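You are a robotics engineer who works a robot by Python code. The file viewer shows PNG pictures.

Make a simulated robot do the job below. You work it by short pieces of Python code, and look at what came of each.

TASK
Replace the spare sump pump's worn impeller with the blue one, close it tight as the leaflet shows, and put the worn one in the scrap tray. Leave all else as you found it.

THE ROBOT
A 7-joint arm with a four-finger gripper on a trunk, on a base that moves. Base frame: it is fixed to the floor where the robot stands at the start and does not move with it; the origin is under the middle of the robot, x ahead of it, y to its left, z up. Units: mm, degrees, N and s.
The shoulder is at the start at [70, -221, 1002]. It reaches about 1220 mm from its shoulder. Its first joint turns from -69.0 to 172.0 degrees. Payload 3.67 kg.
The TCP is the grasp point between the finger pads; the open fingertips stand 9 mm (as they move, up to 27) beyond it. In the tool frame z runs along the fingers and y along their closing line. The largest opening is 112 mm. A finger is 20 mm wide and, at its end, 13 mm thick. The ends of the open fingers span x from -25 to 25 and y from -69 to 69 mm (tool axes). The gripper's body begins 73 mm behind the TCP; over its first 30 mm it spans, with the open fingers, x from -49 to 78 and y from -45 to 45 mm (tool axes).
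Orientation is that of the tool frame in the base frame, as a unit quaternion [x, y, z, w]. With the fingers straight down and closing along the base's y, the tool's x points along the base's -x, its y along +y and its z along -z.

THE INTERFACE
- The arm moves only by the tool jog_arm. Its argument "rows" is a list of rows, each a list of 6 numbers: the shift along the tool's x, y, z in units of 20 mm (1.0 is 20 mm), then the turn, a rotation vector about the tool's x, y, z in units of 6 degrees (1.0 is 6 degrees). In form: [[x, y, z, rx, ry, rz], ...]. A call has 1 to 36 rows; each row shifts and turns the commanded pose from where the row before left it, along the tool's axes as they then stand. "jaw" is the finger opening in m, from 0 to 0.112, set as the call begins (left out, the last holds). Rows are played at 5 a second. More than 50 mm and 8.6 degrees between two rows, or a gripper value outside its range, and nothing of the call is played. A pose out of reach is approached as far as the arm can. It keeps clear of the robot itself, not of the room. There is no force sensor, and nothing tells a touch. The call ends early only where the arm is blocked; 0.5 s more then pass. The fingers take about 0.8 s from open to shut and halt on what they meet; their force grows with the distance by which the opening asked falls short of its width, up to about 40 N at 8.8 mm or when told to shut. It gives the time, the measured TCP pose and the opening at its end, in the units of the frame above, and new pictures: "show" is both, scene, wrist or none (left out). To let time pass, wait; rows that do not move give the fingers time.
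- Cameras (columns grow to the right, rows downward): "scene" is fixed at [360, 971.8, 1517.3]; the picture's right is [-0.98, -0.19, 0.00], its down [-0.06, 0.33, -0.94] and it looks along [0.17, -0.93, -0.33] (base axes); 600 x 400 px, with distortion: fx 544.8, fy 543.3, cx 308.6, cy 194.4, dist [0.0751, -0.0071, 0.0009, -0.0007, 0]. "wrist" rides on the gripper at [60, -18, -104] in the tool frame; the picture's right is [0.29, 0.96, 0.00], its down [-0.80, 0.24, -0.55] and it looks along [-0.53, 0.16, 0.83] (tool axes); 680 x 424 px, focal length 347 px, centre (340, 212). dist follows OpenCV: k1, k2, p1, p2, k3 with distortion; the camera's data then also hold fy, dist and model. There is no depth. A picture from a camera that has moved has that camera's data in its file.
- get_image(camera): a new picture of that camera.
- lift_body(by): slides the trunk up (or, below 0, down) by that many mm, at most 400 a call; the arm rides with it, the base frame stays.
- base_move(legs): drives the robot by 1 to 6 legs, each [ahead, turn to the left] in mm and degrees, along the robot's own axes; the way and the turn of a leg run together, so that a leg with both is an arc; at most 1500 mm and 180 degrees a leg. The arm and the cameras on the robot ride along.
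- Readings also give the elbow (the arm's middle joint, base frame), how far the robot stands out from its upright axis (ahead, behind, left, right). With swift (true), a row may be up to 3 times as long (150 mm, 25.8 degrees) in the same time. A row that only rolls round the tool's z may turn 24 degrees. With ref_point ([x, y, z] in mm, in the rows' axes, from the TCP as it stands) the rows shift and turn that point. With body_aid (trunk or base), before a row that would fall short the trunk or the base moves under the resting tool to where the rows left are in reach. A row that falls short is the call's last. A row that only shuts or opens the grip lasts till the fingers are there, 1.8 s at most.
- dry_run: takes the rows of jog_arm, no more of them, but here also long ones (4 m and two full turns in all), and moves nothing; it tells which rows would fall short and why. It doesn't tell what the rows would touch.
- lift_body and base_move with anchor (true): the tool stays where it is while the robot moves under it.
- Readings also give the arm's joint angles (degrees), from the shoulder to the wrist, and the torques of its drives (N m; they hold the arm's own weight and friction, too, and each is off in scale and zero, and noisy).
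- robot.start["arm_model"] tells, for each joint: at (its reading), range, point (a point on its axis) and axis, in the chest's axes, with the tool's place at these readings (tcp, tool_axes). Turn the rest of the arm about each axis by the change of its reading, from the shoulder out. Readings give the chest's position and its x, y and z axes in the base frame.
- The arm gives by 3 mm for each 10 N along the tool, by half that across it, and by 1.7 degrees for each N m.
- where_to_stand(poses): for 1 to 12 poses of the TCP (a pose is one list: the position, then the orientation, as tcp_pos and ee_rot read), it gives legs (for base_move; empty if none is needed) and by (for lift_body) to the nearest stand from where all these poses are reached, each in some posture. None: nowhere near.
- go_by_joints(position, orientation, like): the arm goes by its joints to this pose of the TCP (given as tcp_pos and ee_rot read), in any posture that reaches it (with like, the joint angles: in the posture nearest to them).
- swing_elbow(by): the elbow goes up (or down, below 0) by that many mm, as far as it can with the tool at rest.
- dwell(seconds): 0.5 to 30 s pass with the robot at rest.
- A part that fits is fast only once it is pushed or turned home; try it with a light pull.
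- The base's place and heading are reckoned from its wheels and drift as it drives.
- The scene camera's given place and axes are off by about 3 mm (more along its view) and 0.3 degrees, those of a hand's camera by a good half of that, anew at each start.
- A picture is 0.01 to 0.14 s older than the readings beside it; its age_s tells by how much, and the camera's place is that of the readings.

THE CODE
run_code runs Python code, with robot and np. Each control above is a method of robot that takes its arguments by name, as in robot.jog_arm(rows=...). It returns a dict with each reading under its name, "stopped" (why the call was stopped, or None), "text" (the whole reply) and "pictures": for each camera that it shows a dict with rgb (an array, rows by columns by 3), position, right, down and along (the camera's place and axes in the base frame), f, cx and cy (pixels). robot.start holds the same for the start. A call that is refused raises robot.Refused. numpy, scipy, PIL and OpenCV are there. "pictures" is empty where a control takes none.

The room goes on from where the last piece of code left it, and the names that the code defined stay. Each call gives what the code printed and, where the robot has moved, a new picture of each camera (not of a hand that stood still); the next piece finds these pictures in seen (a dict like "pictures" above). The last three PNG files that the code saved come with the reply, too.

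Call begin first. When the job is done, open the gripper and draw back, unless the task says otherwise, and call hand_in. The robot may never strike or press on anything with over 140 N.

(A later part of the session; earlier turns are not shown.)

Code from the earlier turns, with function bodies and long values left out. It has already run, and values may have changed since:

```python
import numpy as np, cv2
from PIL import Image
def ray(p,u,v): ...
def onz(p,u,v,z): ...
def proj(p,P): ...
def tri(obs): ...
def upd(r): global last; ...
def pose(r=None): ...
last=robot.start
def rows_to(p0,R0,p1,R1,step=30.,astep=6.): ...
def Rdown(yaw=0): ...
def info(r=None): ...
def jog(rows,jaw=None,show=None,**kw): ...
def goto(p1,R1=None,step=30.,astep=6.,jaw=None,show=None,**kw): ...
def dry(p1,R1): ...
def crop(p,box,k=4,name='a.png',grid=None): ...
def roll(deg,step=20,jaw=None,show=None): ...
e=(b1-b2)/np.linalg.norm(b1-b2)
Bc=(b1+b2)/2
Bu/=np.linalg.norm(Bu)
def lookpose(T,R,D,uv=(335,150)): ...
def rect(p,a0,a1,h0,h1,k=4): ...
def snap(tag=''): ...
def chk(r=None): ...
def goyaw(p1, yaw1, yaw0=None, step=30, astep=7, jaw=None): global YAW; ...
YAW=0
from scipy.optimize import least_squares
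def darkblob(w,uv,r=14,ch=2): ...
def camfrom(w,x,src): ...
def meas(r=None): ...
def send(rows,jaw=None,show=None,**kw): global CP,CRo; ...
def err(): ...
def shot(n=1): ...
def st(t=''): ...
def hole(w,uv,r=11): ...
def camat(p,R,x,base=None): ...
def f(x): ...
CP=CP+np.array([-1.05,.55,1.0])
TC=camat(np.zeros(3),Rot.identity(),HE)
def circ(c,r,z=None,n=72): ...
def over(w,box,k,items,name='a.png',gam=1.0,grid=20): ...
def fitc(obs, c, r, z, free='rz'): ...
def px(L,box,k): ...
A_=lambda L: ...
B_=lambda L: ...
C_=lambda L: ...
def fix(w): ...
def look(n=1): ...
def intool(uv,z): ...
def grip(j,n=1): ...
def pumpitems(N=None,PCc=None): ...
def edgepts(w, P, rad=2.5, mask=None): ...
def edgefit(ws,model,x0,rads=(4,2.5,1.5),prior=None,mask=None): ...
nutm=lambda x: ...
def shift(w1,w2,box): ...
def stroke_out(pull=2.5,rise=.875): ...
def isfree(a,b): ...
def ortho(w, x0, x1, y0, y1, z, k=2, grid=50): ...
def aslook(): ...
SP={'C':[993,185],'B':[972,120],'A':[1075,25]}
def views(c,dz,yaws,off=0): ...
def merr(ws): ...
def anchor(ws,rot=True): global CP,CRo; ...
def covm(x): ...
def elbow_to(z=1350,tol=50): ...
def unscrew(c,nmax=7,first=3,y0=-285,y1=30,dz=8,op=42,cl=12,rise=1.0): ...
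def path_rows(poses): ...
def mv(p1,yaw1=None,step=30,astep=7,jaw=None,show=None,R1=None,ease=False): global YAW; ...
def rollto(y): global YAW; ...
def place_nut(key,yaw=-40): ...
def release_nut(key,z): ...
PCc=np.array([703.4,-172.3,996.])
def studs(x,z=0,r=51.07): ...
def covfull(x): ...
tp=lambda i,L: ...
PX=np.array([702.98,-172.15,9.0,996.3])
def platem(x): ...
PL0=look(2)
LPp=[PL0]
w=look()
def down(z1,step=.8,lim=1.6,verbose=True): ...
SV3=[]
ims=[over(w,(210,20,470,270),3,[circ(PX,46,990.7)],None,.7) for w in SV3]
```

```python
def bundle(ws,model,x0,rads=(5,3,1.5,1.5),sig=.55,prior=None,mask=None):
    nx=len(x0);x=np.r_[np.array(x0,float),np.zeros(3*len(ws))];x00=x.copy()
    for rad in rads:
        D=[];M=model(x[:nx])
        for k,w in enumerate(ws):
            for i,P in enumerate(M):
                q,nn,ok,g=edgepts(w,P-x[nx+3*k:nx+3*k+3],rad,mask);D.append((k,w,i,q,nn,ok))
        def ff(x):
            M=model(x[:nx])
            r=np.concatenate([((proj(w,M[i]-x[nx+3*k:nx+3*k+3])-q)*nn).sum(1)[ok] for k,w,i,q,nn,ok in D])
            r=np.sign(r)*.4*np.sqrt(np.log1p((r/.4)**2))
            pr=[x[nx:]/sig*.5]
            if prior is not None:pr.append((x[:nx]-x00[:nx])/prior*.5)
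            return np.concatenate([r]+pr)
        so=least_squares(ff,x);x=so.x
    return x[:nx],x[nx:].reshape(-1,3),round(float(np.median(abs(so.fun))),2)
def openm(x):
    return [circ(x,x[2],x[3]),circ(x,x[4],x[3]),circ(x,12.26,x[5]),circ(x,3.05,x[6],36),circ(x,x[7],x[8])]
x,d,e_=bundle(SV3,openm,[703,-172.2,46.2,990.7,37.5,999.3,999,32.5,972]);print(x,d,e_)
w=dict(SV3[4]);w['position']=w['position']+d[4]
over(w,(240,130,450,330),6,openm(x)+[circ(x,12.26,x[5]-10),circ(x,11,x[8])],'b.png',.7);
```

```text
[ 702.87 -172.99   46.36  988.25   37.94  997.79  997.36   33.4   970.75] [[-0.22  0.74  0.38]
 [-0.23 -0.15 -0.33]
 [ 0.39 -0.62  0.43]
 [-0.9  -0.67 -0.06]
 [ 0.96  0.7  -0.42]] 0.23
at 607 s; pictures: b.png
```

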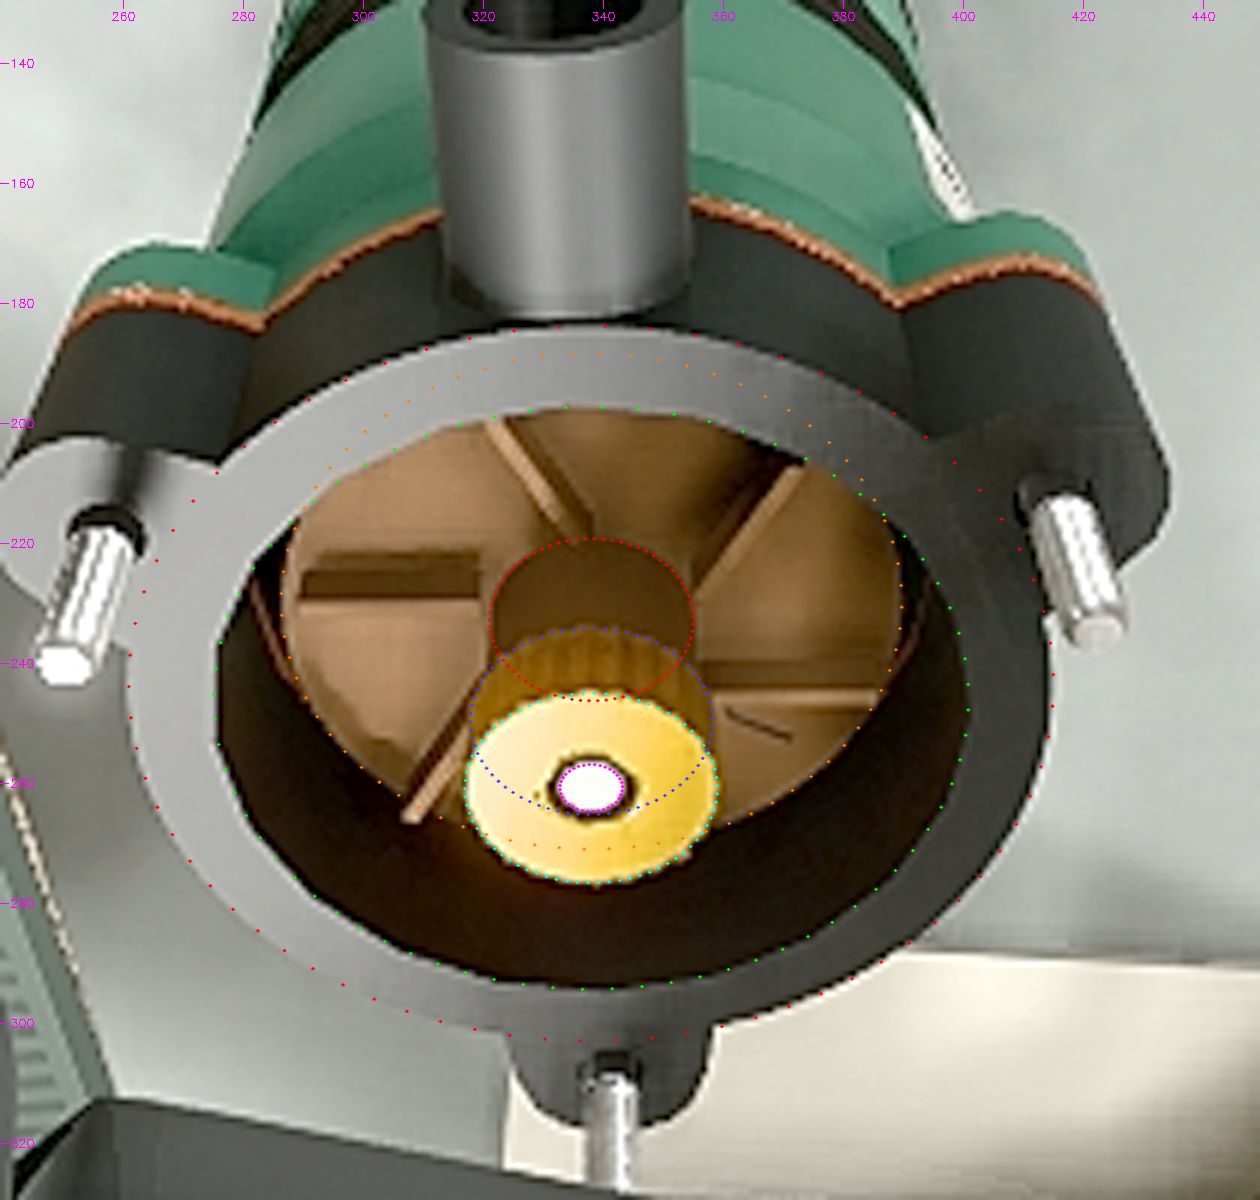

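```python
PO=np.array([702.9,-172.6]);ZV=989.0;ZB=998.5
def openp(x):
    return [circ(x,46.3,ZV),circ(x,37.9,ZV),circ(x,33.4,ZV-17.5)]+[circ(q,2.3,n=24) for q in studs([x[0],x[1],x[2] if len(x)>2 else 9.0],1009.3)]
brm=lambda x:[circ(x,12.26),circ(x,4.1,n=36)]
mv([*PO,1050],-285,jaw=.034);mv([*PO,1028],step=6);w=look();st()
print(edgefit([w],lambda x:brm([*x,ZB]),PO),w['mp'])
mv([*PO,1017.3],step=2);w=look();st()
print(edgefit([w],lambda x:brm([*x,ZB]),PO),w['mp'])
grip(12);w0=look(2);st();ws=[w0]
for i in range(3):
    mv(CP+[0,0,.05],YAW+12,astep=3);w=look();ws.append(w);st();print(last['joint torques'])
ims=[ortho(w,640,765,-235,-110,972,4,None) for w in ws]
Image.fromarray(np.hstack(ims)).save('a.png')
Image.fromarray(np.hstack([crop(w,(300,110,390,210),5,None) for w in ws])).save('b.png')
```

```text
t 613.8 cmd [ 702.85 -172.5  1028.02] yaw -285 err [-0.14  1.77 -0.98] [-0.09 -0.21  0.09] w 33.6 J [153.6, 69.4, 27.4, 129.9, 103.7, 78.0, 153.5]
(array([ 702.76, -171.73]), 0.37, 98) [ 702.7  -170.74 1027.04]
 t 615.7 cmd [ 702.85 -172.51 1017.22] yaw -285 err [0.99 0.11 0.09] [-0.07 -0.23  0.06] w 33.6 J [152.8, 69.4, 26.9, 129.9, 102.8, 77.1, 153.6]
(array([ 702.88, -172.42]), 0.29, 100) [ 703.83 -172.4  1017.31]
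 t 617.1 cmd [ 702.85 -172.51 1017.22] yaw -285 err [ 0.61  0.29 -0.14] [-0.04 -0.04  0.03] w 22.6 J [152.8, 69.4, 26.9, 129.9, 102.9, 77.0, 153.7]
 t 618.6 cmd [ 702.85 -172.51 1017.22] yaw -273 err [ 0.39  0.3  -0.46] [ 0.13 -0.11 -0.25] w 22.6 J [152.5, 69.9, 27.4, 130.0, 102.8, 77.4, 142.0]
[21.92, -37.3, 11.27, -3.03, -0.18, 0.93, 0.01]
 t 620.1 cmd [ 702.85 -172.51 1017.22] yaw -261 err [ 0.91  0.37 -0.15] [ 0.22 -0.05 -0.28] w 22.6 J [152.1, 70.1, 28.0, 129.9, 102.8, 77.7, 130.0]
[21.55, -38.23, 11.9, -3.17, -0.5, 0.26, -0.02]
 t 621.6 cmd [ 702.85 -172.51 1017.22] yaw -249 err [ 0.4  0.4 -0.4] [ 0.2  -0.01 -0.2 ] w 22.6 J [150.9, 70.8, 29.3, 129.9, 102.3, 78.4, 118.1]
[22.83, -37.06, 11.49, -3.12, -0.41, -0.32, 0.08]
at 622 s; pictures: scene, wrist, a.png, b.png
```

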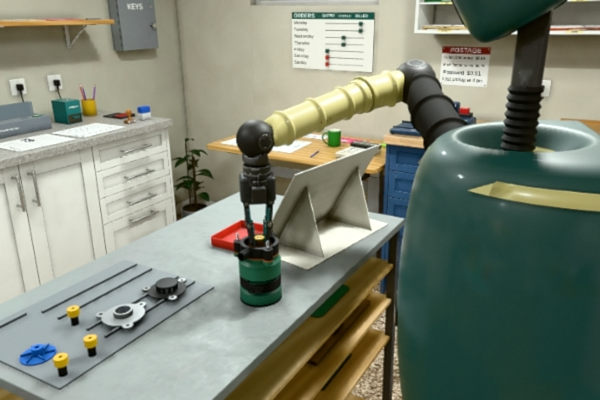

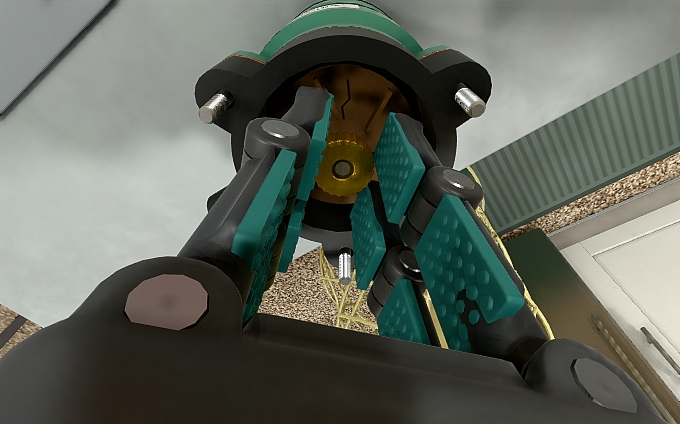

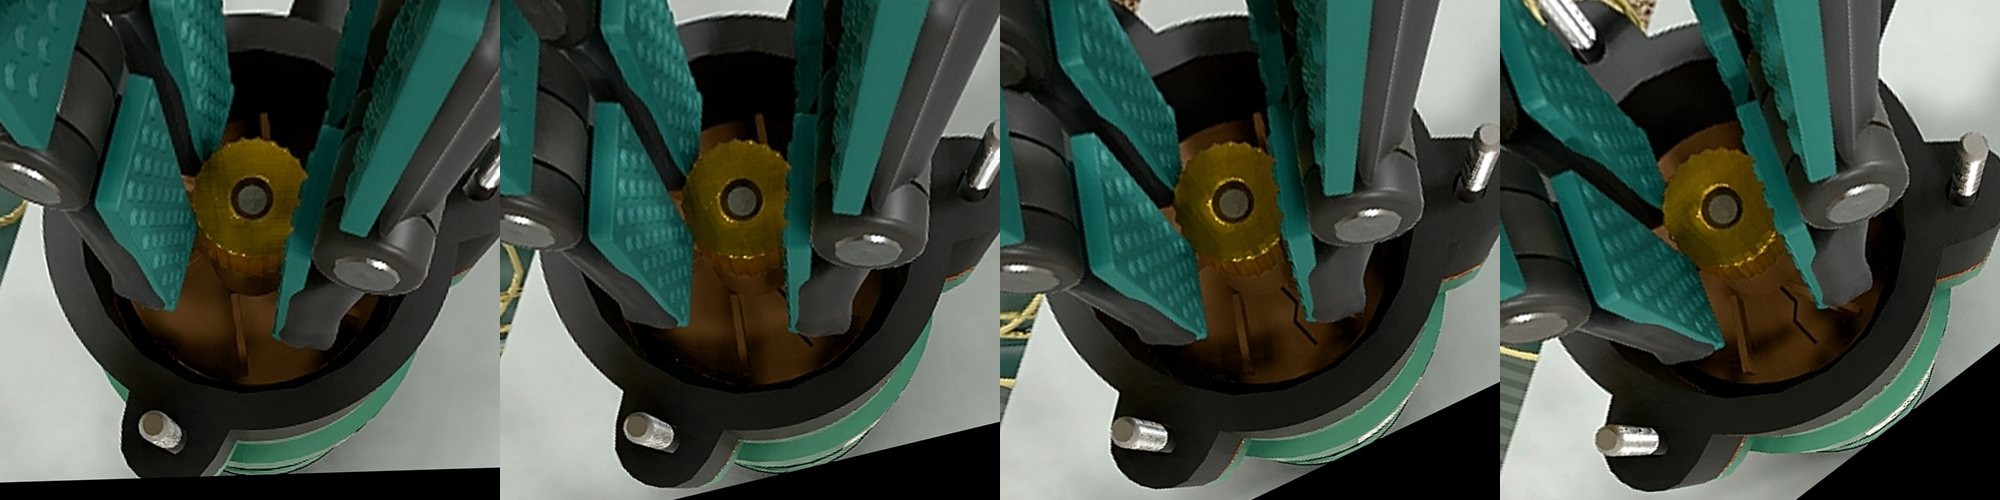

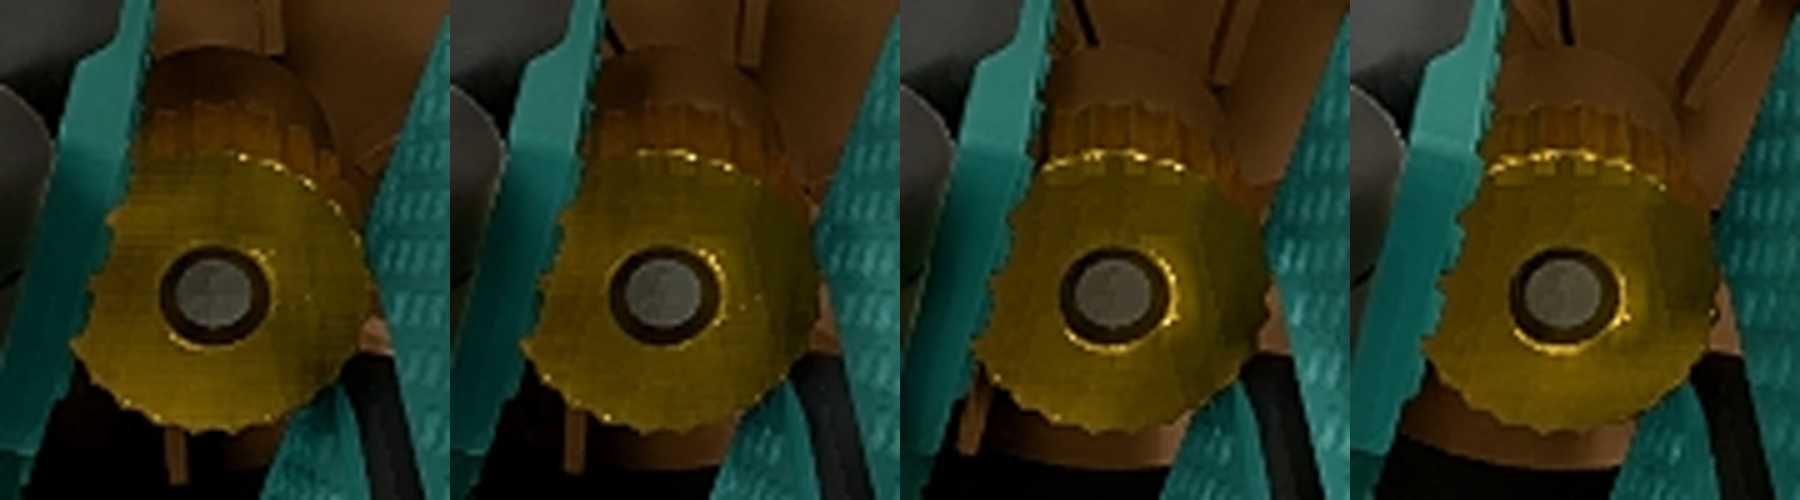

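```python
def strokes_out(nmax,first,op,rise,y0=-285,y1=30,cont=False,box=(334,108,372,130)):
    for i in range(nmax):
        if not(cont and i==0):
            grip(op);rollto(y0);w=look();print(i+1,'open: err',w['mp']-CP,end=' ');grip(12)
        wdt=last['gripper_width']
        mv(CP+[0,0,rise],y1,astep=8.4);a=look()
        print('w',wdt,'z',a['mp'][2].round(1),'err',a['mp']-CP,'J7',last['joint angles'][6],'el',last['elbow'][2],'nut z_t',edgefit([dict(a,**TC)],lambda x:brm([0,0,x[0]]),[19.])[0],end=' ')
        if i+1>=first:
            mv(CP+[0,0,2.6]);b=look();sh=shift(a,b,box);print(sh,b['mp'][2]-a['mp'][2],end='')
            if b['mp'][2]-a['mp'][2]>1.0 or sh[0][1]<-.7:print(' free');return a,b
            mv(CP-[0,0,2.6])
        print()
    return a,b
a,b=strokes_out(7,2,34,1.0,cont=True,box=(330,30,400,100))
Image.fromarray(np.hstack([crop(w,(280,20,420,210),5,None) for w in (a,b)])).save('b.png')
```

```text
w 22.6 z 1018.6 err [0.85 1.17 0.39] J7 -160.1 el 1290.4 nut z_t [19.1] 
2 open: err [ 0.75  1.45 -0.09] w 22.2 z 1019.1 err [-0.47  0.06 -0.16] J7 -159.8 el 1288.9 nut z_t [18.26] (array([0., 0.]), 1.0) 3.598059981868573e-05
3 open: err [-0.45  0.42  0.35] w 22.2 z 1020.9 err [0.29 0.86 0.67] J7 -160.3 el 1286.9 nut z_t [18.84] (array([0., 0.]), 1.0) -0.011732491225984631
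4 open: err [-0.23  1.25  0.56] w 22.0 z 1022.9 err [0.18 0.06 1.73] J7 -160.3 el 1285.7 nut z_t [19.38] (array([0., 0.]), 1.0) 0.0437252664562493
5 open: err [ 0.09 -0.12  0.93] w 22.6 z 1022.8 err [ 0.37 -0.12  0.62] J7 -160.1 el 1285.0 nut z_t [17.47] (array([ 1.  , -0.75]), 0.99) 2.116580902231135 free
at 688 s; pictures: scene, wrist, b.png
```

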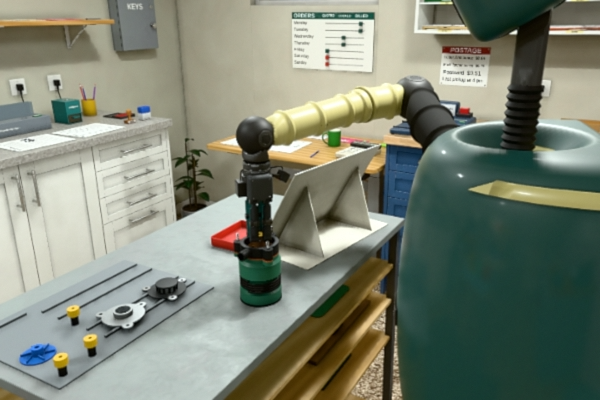

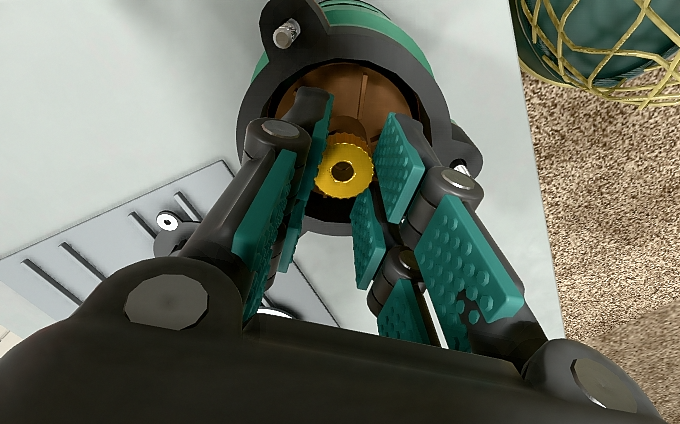

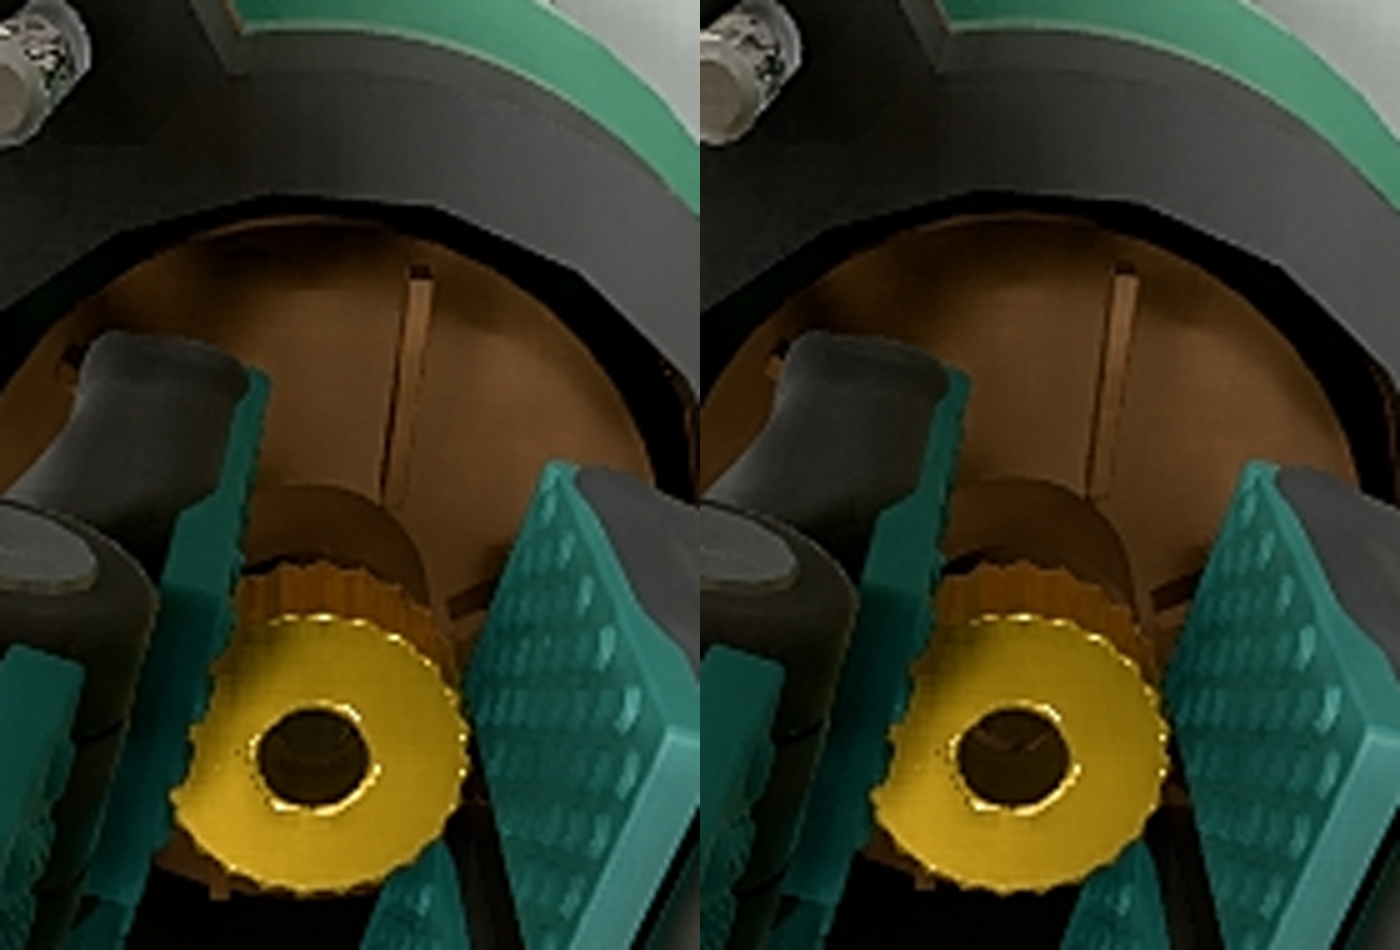

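```python
mv(CP+[0,0,2],step=1);c=look();print(shift(a,c,(330,30,400,100)),c['mp'][2]-a['mp'][2])
assert c['mp'][2]-a['mp'][2]>2.8
mv(CP+[0,0,10],step=2);BR0=look();mv([*PO,1070],step=8)
SP['br']=[1037,-80]
mv([*SP['br'],1050],-19,step=25);mv([*SP['br'],890],step=20,ease=True);w=look();st()
mv([*SP['br'],874],step=3)
ws=down(866,.6)
```

```text
(array([-0.25, -2.5 ]), 0.98) 3.664203712505241
 t 699.2 cmd [1037.05  -80.05  890.01] yaw -19 err [ 0.54 -0.14 -0.27] [-0.23 -0.26 -0.18] w 22.6 J [111.8, 35.8, 45.6, 82.3, 113.8, 63.2, -126.3]
873.4 [ 1.1 -1.   0.7] -0.1 | 872.8 [ 0.   0.7 -0.3] -1.62 | 872.2 [ 0.3 -0.4  0.4] 0.1 | 871.6 [ 0.5 -0.6  0.7] -0.26 | 871.0 [-0.3  0.1  1.6] 0.32 | 870.4 [-0.3  0.1  2.2] -0.02 | 869.8 [-0.3  0.   2.9] 0.03 | 
contact, measured z 872.6645493226581 cmd 869.8118136161128 base 0.4776291796859482
at 704 s; pictures: scene, wrist
```

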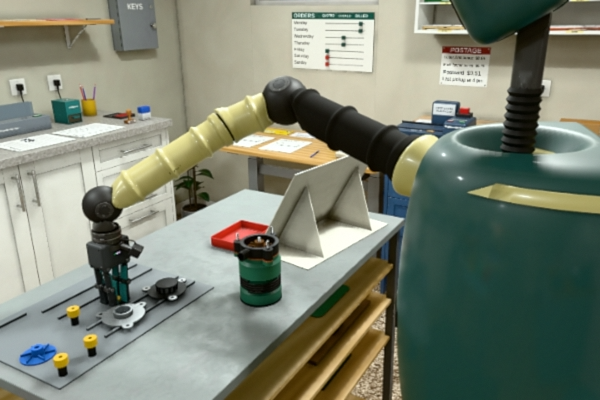

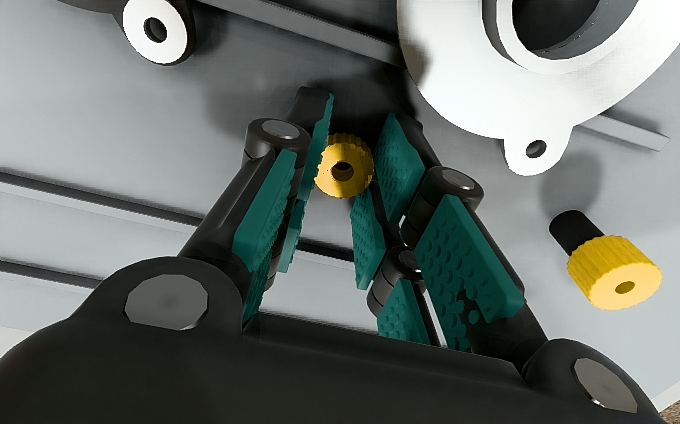

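```python
mv([*SP['br'],871.8]);grip(22);grip(34);BRa=look();st()
mv([*SP['br'],915],step=8);BRb=look()
print(edgefit([BRa,BRb],lambda x:brm([*x,854]),SP['br']))
mv([950,-200,1090],-60);mv([850,-370,1080],-100,jaw=.112);TR=look();st();print(last['elbow'])
Image.fromarray(ortho(TR,700,1000,-680,-380,864,3)).save('a.png')
mv([800,-200,1090],-60);mv([*PO,1070],-21);elbow_to(1330)
SV4=[]
for y in (-8,-98,-188,-278):
    mv(np.r_[PO,1040]+Rdown(y).apply([4,-1,0]),y);SV4.append(look())
anchor(SV4);st()
def hubm(x):
    return [circ(x,46.3,x[2]),circ(x,37.9,x[2]),circ(x,33.4,x[2]-17.5),circ(x,11,x[3]),circ(x,3.05,x[4],36)]
x,d,e_=bundle(SV4,hubm,[*PO,ZV,988.5,998]);print(x,d,e_)
over(SV4[0],(250,50,440,240),6,hubm(x),'b.png',.7);
```

```text
t 706.0 cmd [1037.06  -80.06  871.81] yaw -19 err [0.38 0.88 0.06] [ 0.02 -0.02 -0.03] w 34.4 J [110.4, 35.6, 45.6, 81.9, 113.5, 62.2, -126.4]
(array([1037.51,  -79.55]), 0.49, 207)
 t 712.7 cmd [ 850.1  -370.03 1079.91] yaw -100 err [1.23 0.81 0.14] [-0.06 -0.05  0.04] w 111.9 J [150.6, 65.5, 25.0, 97.9, 110.2, 80.8, -61.7]
[386.4, -487.4, 1367.7]
anchor [0.31 0.51 0.75] [-0.03  0.07  0.  ]
 t 728.7 cmd [ 703.66 -176.16 1040.77] yaw -278 err [-0.2   0.17 -0.19] [-0.09 -0.08 -0.01] w 111.9 J [155.9, 69.0, 25.7, 129.4, 105.0, 78.2, 145.6]
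[ 703.05 -172.77  988.74  988.63  997.68] [[ 0.02  0.47 -0.57]
 [-0.1   0.37  0.13]
 [-0.11 -0.23  0.65]
 [ 0.2  -0.61 -0.21]] 0.23
at 729 s; pictures: scene, wrist, a.png, b.png
```

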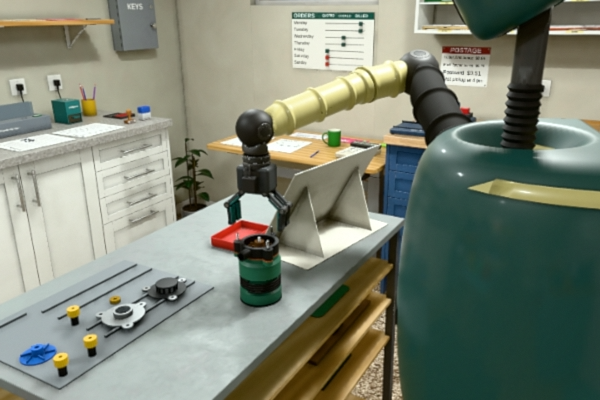

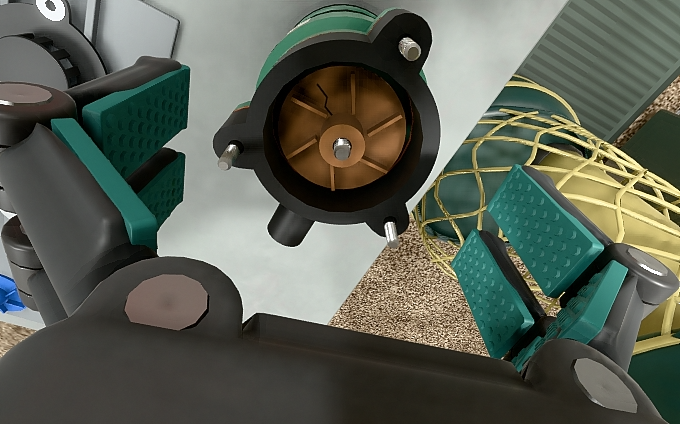

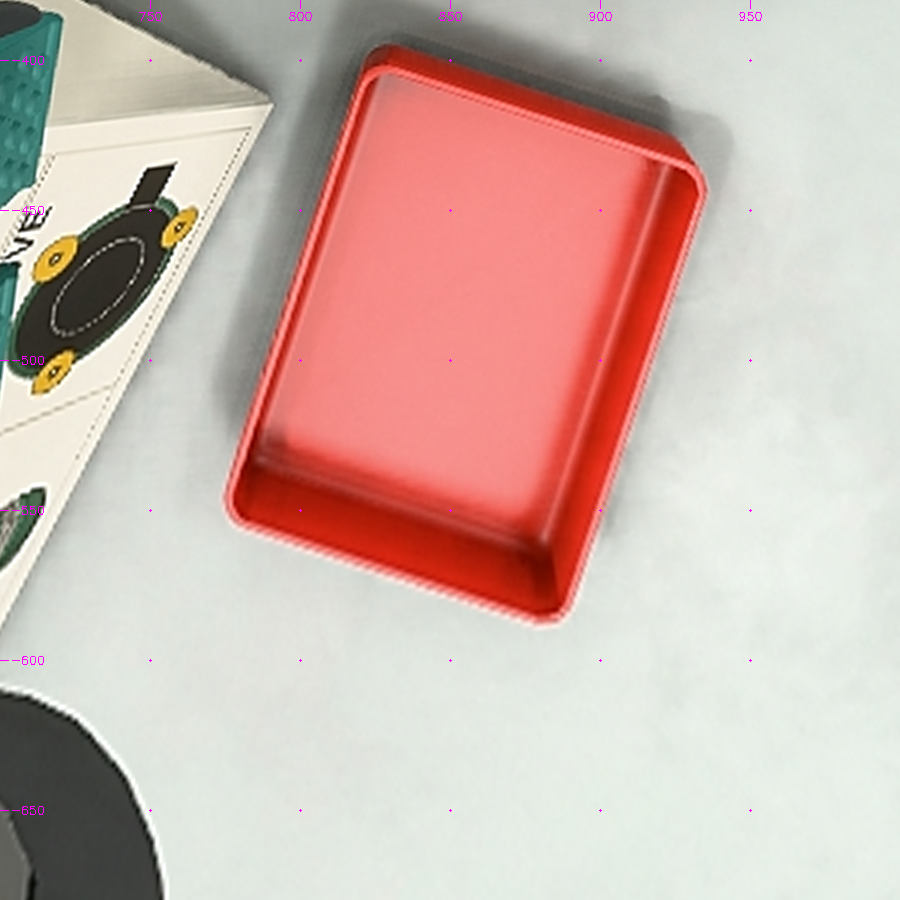

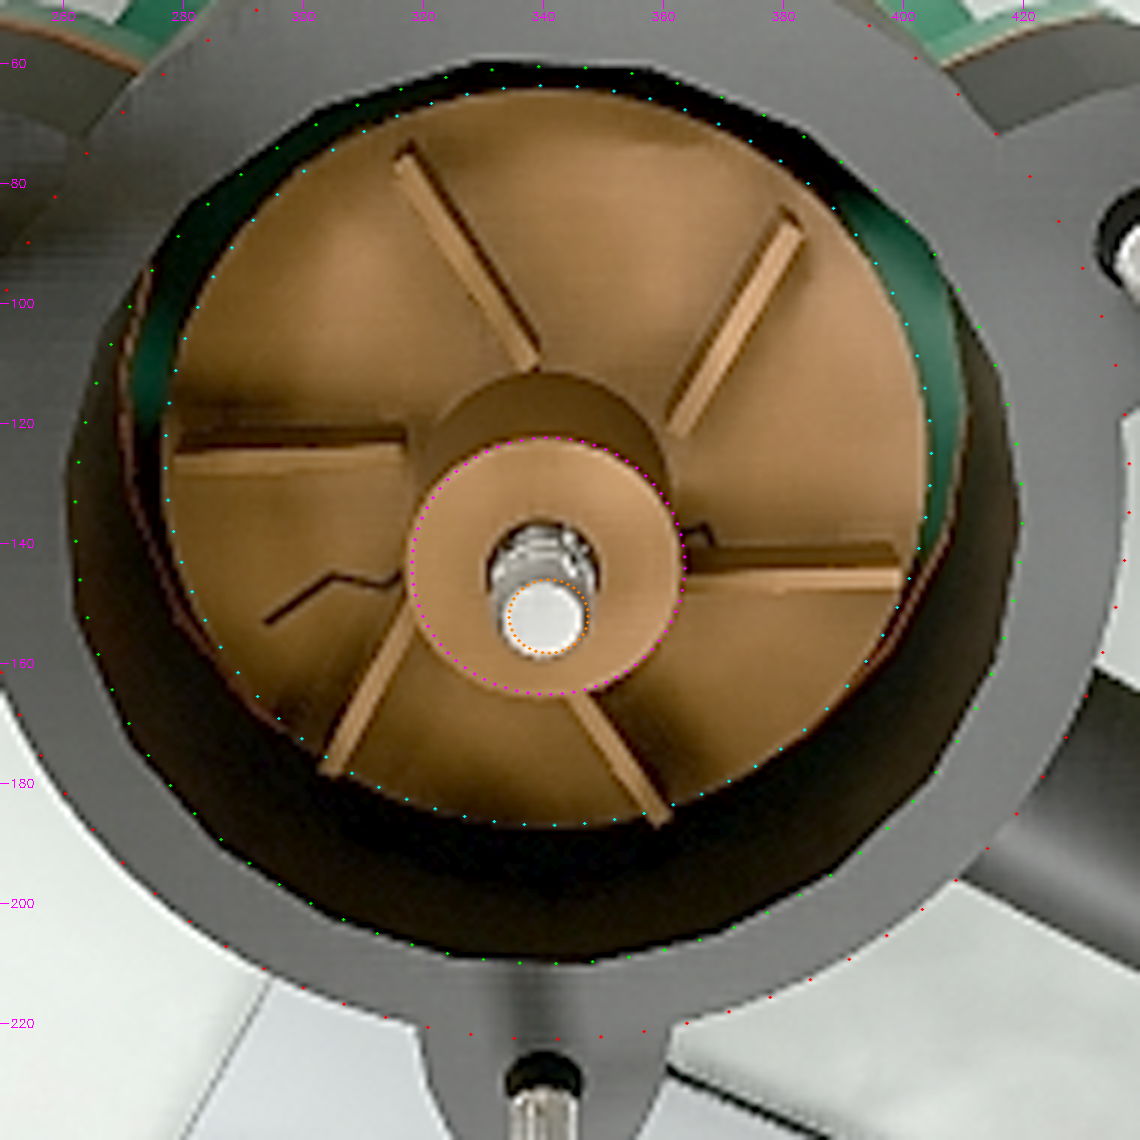

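```python
PO=np.array([703.0,-172.7]);ZV=988.8
mv([*PO,1045],-21,jaw=.025);mv([*PO,1020],step=5);w=look();st()
wt=dict(w,**TC)
print('in tool',edgefit([wt],lambda x:[circ(x,46.3,x[2]),circ(x,37.9,x[2]),circ(x,11,x[2]),circ(x,3.05,x[2]-9,36)],[0,0,31.2]))
ws=down(1007.4,1.2)
w=ws[-1];over(w,(230,20,460,260),5,hubm([*PO,ZV,988.6,997.7]),'a.png',.7);
```

```text
t 738.6 cmd [ 702.94 -172.62 1019.97] yaw -21 err [-0.44 -0.65  0.43] [-0.23 -0.17 -0.2 ] w 24.5 J [143.4, 74.1, 38.7, 130.1, 100.1, 82.7, -108.8]
in tool (array([-0.26,  0.08, 30.36]), 0.38, 199)
1018.8 [-0.2  0.4 -0.4] -2.0 | 1017.6 [-0.2  0.7  0.4] -0.45 | 1016.4 [-1.1  0.1 -0.4] -1.94 | 1015.2 [-0.1 -1.   0.3] -0.5 | 1014.0 [-0.3  0.3  0. ] -1.52 | 1012.8 [ 0.3 -0.4  0.6] -0.63 | 1011.6 [ 0.1  0.1 -0.1] -1.89 | 1010.4 [ 0.4  0.5 -1.2] -2.31 | 1009.2 [ 0.4 -1.2 -1.1] -1.12 | 1008.0 [ 0.5  0.1 -0.8] -0.86 | 1007.4 [ 0.4  0.2 -0.1] 0.1 | 
no contact
at 744 s; pictures: scene, wrist, a.png
```

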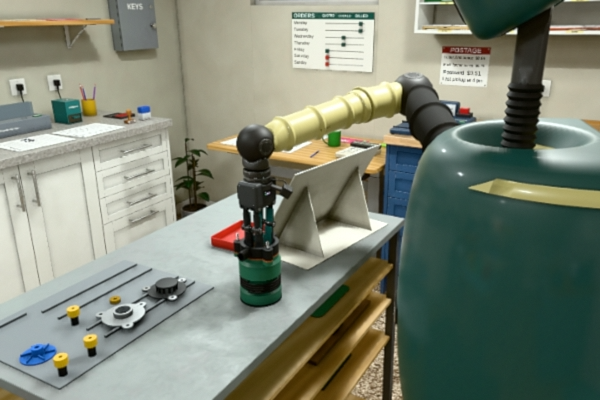

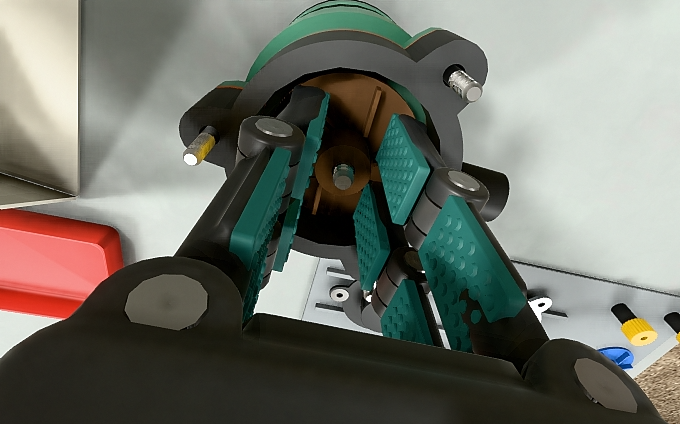

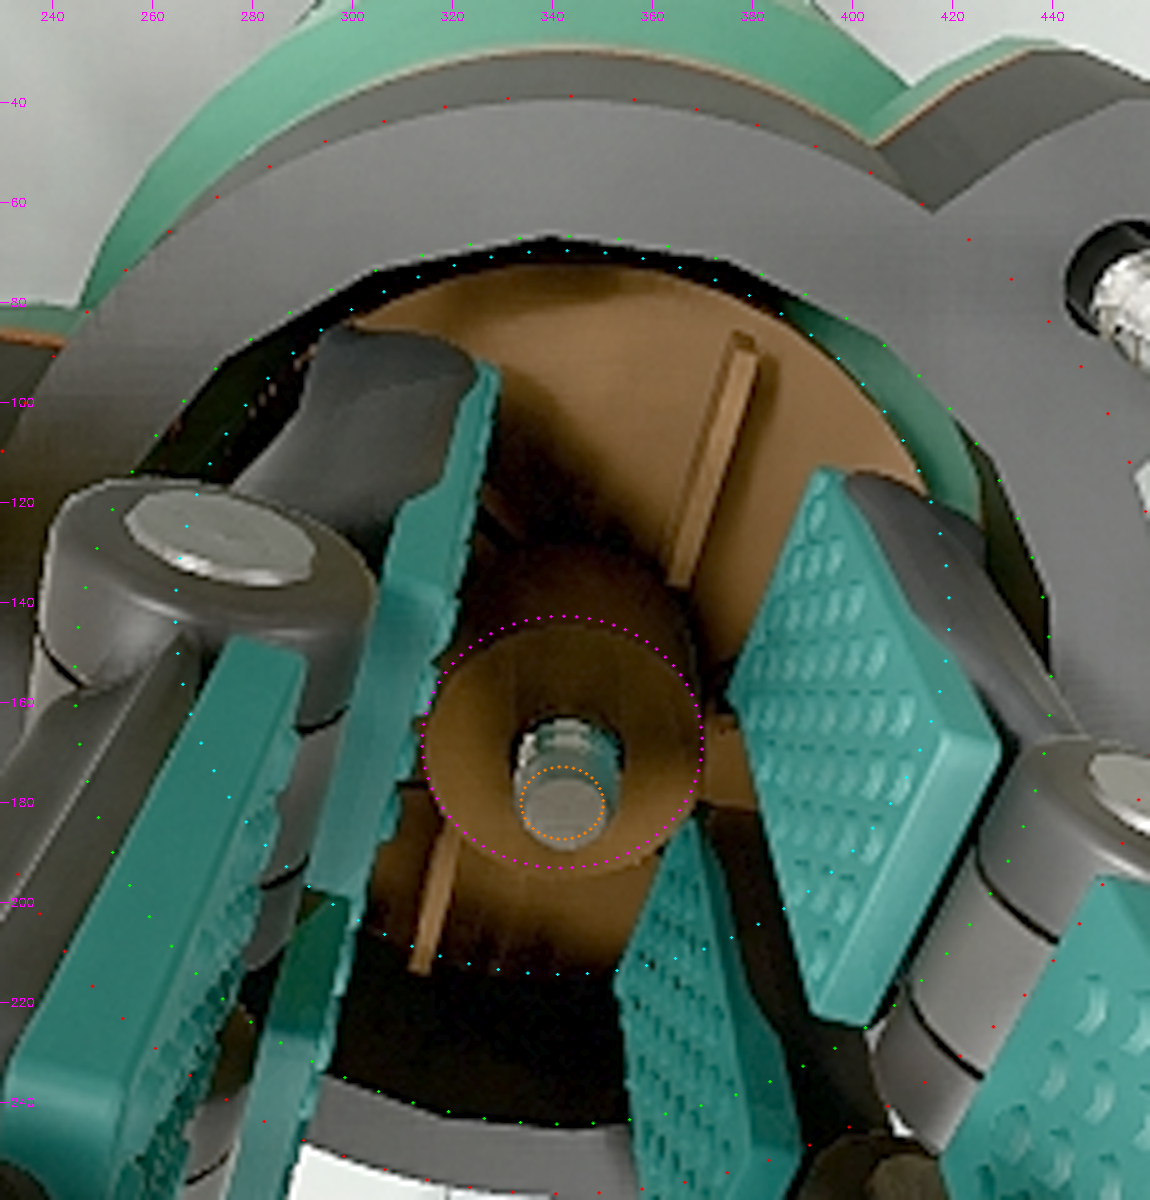

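```python
grip(13);IM0=look(2);st();LIm=[IM0]
for z in (1010,1014,1020,1028,1036,1045):
    mv([*PO,z],step=1);w=look();LIm.append(w);print(w['mp']-CP,w['w'])
    if w['mp'][2]-CP[2]<-2.5: print('held back');break
Image.fromarray(np.hstack([crop(w,(290,20,400,220),3,None) for w in LIm[::2]])).save('a.png')
```

```text
t 745.0 cmd [ 702.94 -172.62 1007.37] yaw -21 err [ 0.61 -0.37 -0.28] [-0.2  -0.16 -0.2 ] w 18.1 J [142.4, 74.2, 38.0, 130.2, 99.0, 81.5, -108.8]
[0.18 0.04 0.23] 18.1
[ 0.02 -0.65 -0.77] 18.1
[ 0.08  0.56 -0.64] 18.1
[ 0.36  0.23 -0.78] 18.1
[ 1.43 -1.71 -0.24] 18.1
[ 0.74 -0.4  -1.14] 18.1
at 757 s; pictures: scene, wrist, a.png
```

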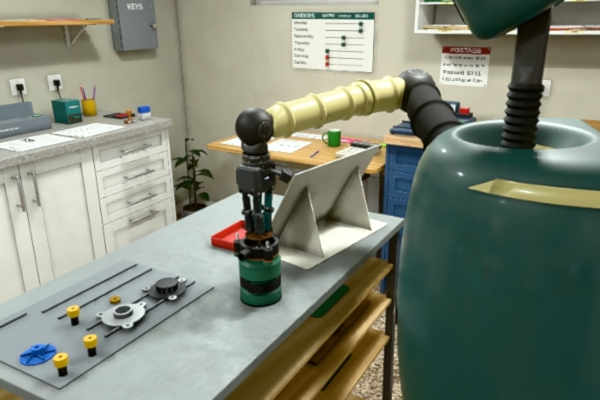

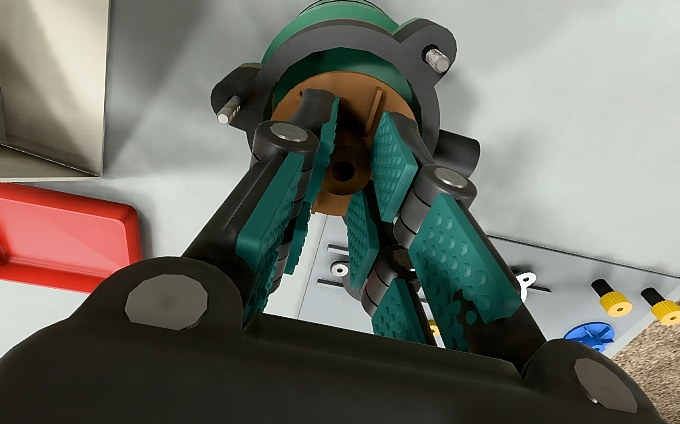

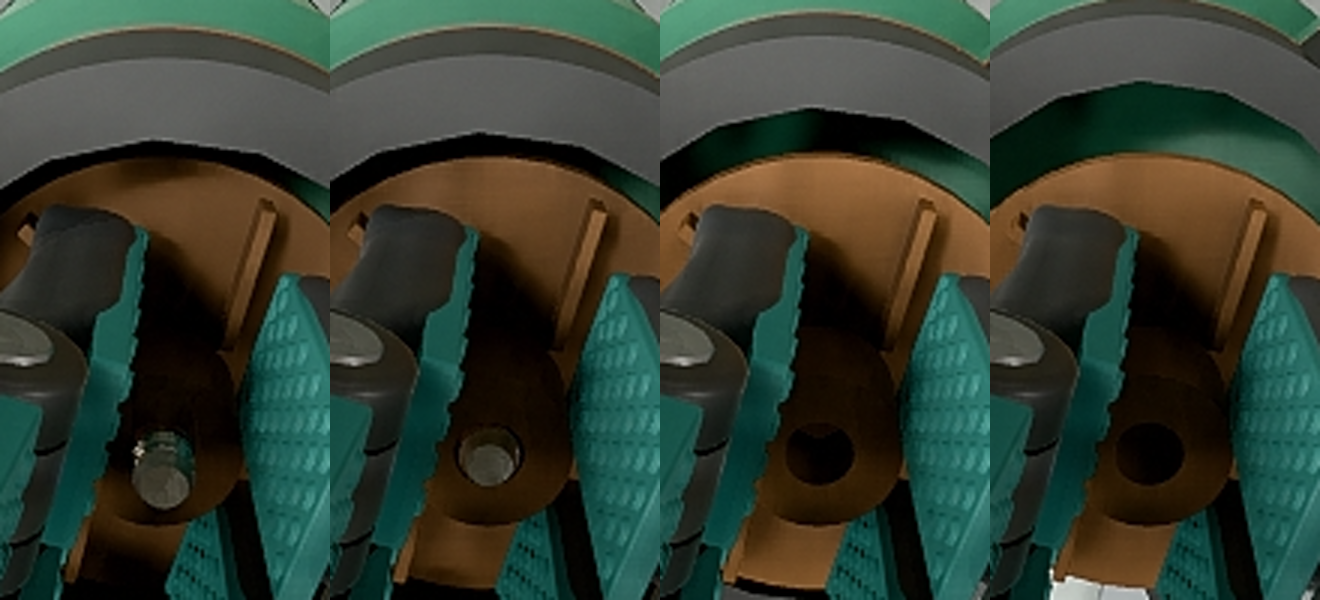

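```python
BP=np.array([Bc+[4,2,2]+a_*e+h_*Bu for a_ in np.linspace(-215,215,44) for h_ in np.linspace(0,302,31)])
def clear():
    p,R=pose();W=p-R.apply([0,0,222]);E=np.array(last['elbow']);S=np.array(last['chest position'])+[62,-221,0]
    out=[]
    for a_,b_ in((E,W),(S,E),(W,p)):
        t=np.clip((BP-a_)@(b_-a_)/((b_-a_)@(b_-a_)),0,1);out.append(round(np.linalg.norm(BP-a_-t[:,None]*(b_-a_),axis=1).min()))
    return out
mv([*PO,1085],step=8,ease=True)
mv([840,-260,1085],-70,step=20);mv([858,-494,1085],-110,step=20);print(clear(),last['elbow'],last['joint angles'])
elbow_to(1420,30);print(clear(),last['elbow'],last['joint angles'])
for z in (1020,960,915):
    mv([858,-494,z],step=15);print(z,clear(),last['elbow'],last['joint angles'])
    if clear()[0]<125:break
w=look();st()
```

```text
[207, 270, 205] [374.4, -504.9, 1309.4] [144.8, 72.0, 33.6, 84.7, 105.0, 88.3, -64.3]
elbow [374.4, -504.9, 1309.4]->[388.4, -460.4, 1419.0]
[261, 364, 203] [388.4, -460.4, 1419.0] [156.4, 58.6, 6.3, 84.9, 121.4, 74.2, -70.3]
1020 [219, 340, 172] [401.7, -466.0, 1397.9] [151.7, 60.0, 6.2, 86.3, 119.8, 68.7, -69.4]
960 [180, 312, 140] [414.1, -471.9, 1373.5] [146.5, 61.3, 7.1, 86.8, 118.1, 64.1, -68.5]
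915 [156, 294, 117] [431.1, -470.6, 1360.7] [141.7, 61.4, 7.9, 86.5, 117.9, 60.1, -68.4]
 t 771.4 cmd [ 857.94 -494.07  915.05] yaw -110 err [ 0.16 -0.49  0.62] [-0.05 -0.07  0.02] w 18.1 J [141.7, 61.4, 7.9, 86.5, 117.9, 60.1, -68.4]
at 771 s; pictures: scene, wrist
```

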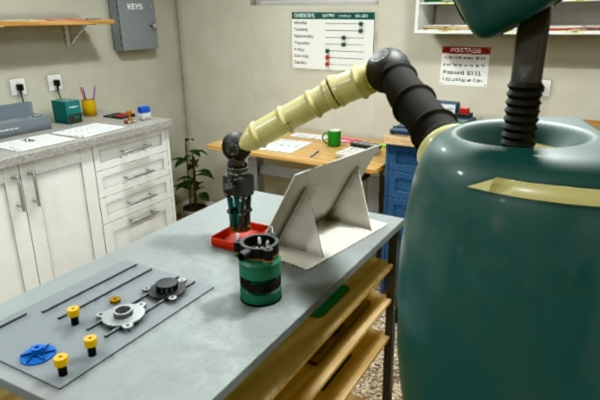

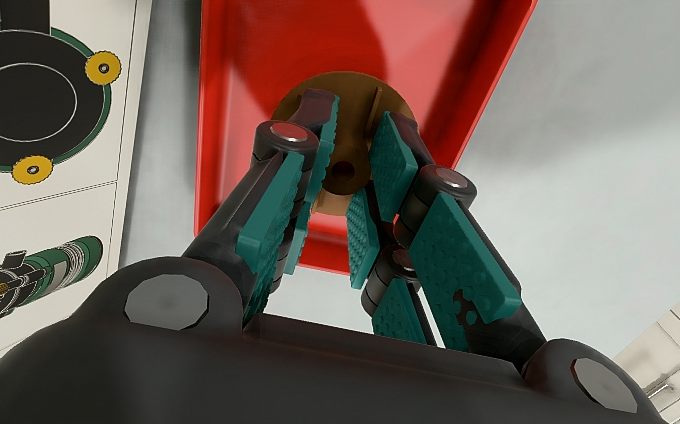

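```python
mv([856,-492,888],step=6);ws=down(875,1.0);print(clear())
zc=ws[-1]['mp'][2]
mv([CP[0],CP[1],zc-.6]);grip(19);grip(34);w=look();st()
mv([856,-492,960],step=12);wT=look();mv([856,-492,1090],step=20);print(clear())
mv([800,-230,1090],-60,step=25,jaw=.112);mv([*PO,1070],-21);elbow_to(1330)
SV5=[]
for y in (-8,-98,-188,-278):
    mv(np.r_[PO,1040]+Rdown(y).apply([4,-1,0]),y);SV5.append(look())
anchor(SV5);st()
def emptym(x):
    return [circ(x,46.3,x[2]),circ(x,37.9,x[2]),circ(x,3.05,x[3],36)]
x,d,e_=bundle(SV5,emptym,[*PO,ZV,998]);print(x,d,e_)
over(SV5[0],(250,50,440,240),5,emptym(x),'b.png',.7);crop(wT,(150,0,550,300),2,'a.png');
```

```text
887.0 [ 0.4 -1.3 -0.5] -0.77 | 886.0 [-0.2 -0.7 -0.1] -0.57 | 885.0 [ 0.2  0.4 -1.2] -2.14 | 884.0 [-0.1  0.6 -0.9] -0.7 | 883.0 [-0.8 -0.5 -1.5] -1.65 | 882.0 [-0.7 -0.4 -0.3] 0.2 | 881.0 [-0.3 -0.4 -0.1] -0.77 | 880.0 [-0.3  0.2  0.6] -0.3 | 879.0 [-0.2  0.2  1.6] -0.01 | 878.0 [-0.1  0.1  2.6] -0.0 | 
contact, measured z 880.6208574682403 cmd 878.0460399854593 base -0.6049718356835001
[136, 275, 97]
 t 780.2 cmd [ 855.9  -492.06  880.05] yaw -110 err [ 0.16 -0.15 -0.27] [-0.02 -0.15 -0.07] w 33.8 J [138.1, 61.8, 8.9, 86.5, 117.1, 57.4, -67.9]
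[265, 364, 206]
anchor [-0.37  0.31 -0.96] [-0.03 -0.16 -0.03]
 t 799.4 cmd [ 702.98 -176.54 1039.01] yaw -278 err [ 0.57 -0.26 -0.67] [ 0.09 -0.01  0.08] w 111.8 J [156.4, 68.8, 24.8, 129.5, 104.8, 77.5, 145.4]
[ 702.56 -172.42  988.52  997.64] [[ 0.33 -0.95 -0.3 ]
 [ 0.59  0.64 -0.09]
 [-0.45  0.23 -0.1 ]
 [-0.47  0.09  0.49]] 0.23
at 799 s; pictures: scene, wrist, b.png, a.png
```

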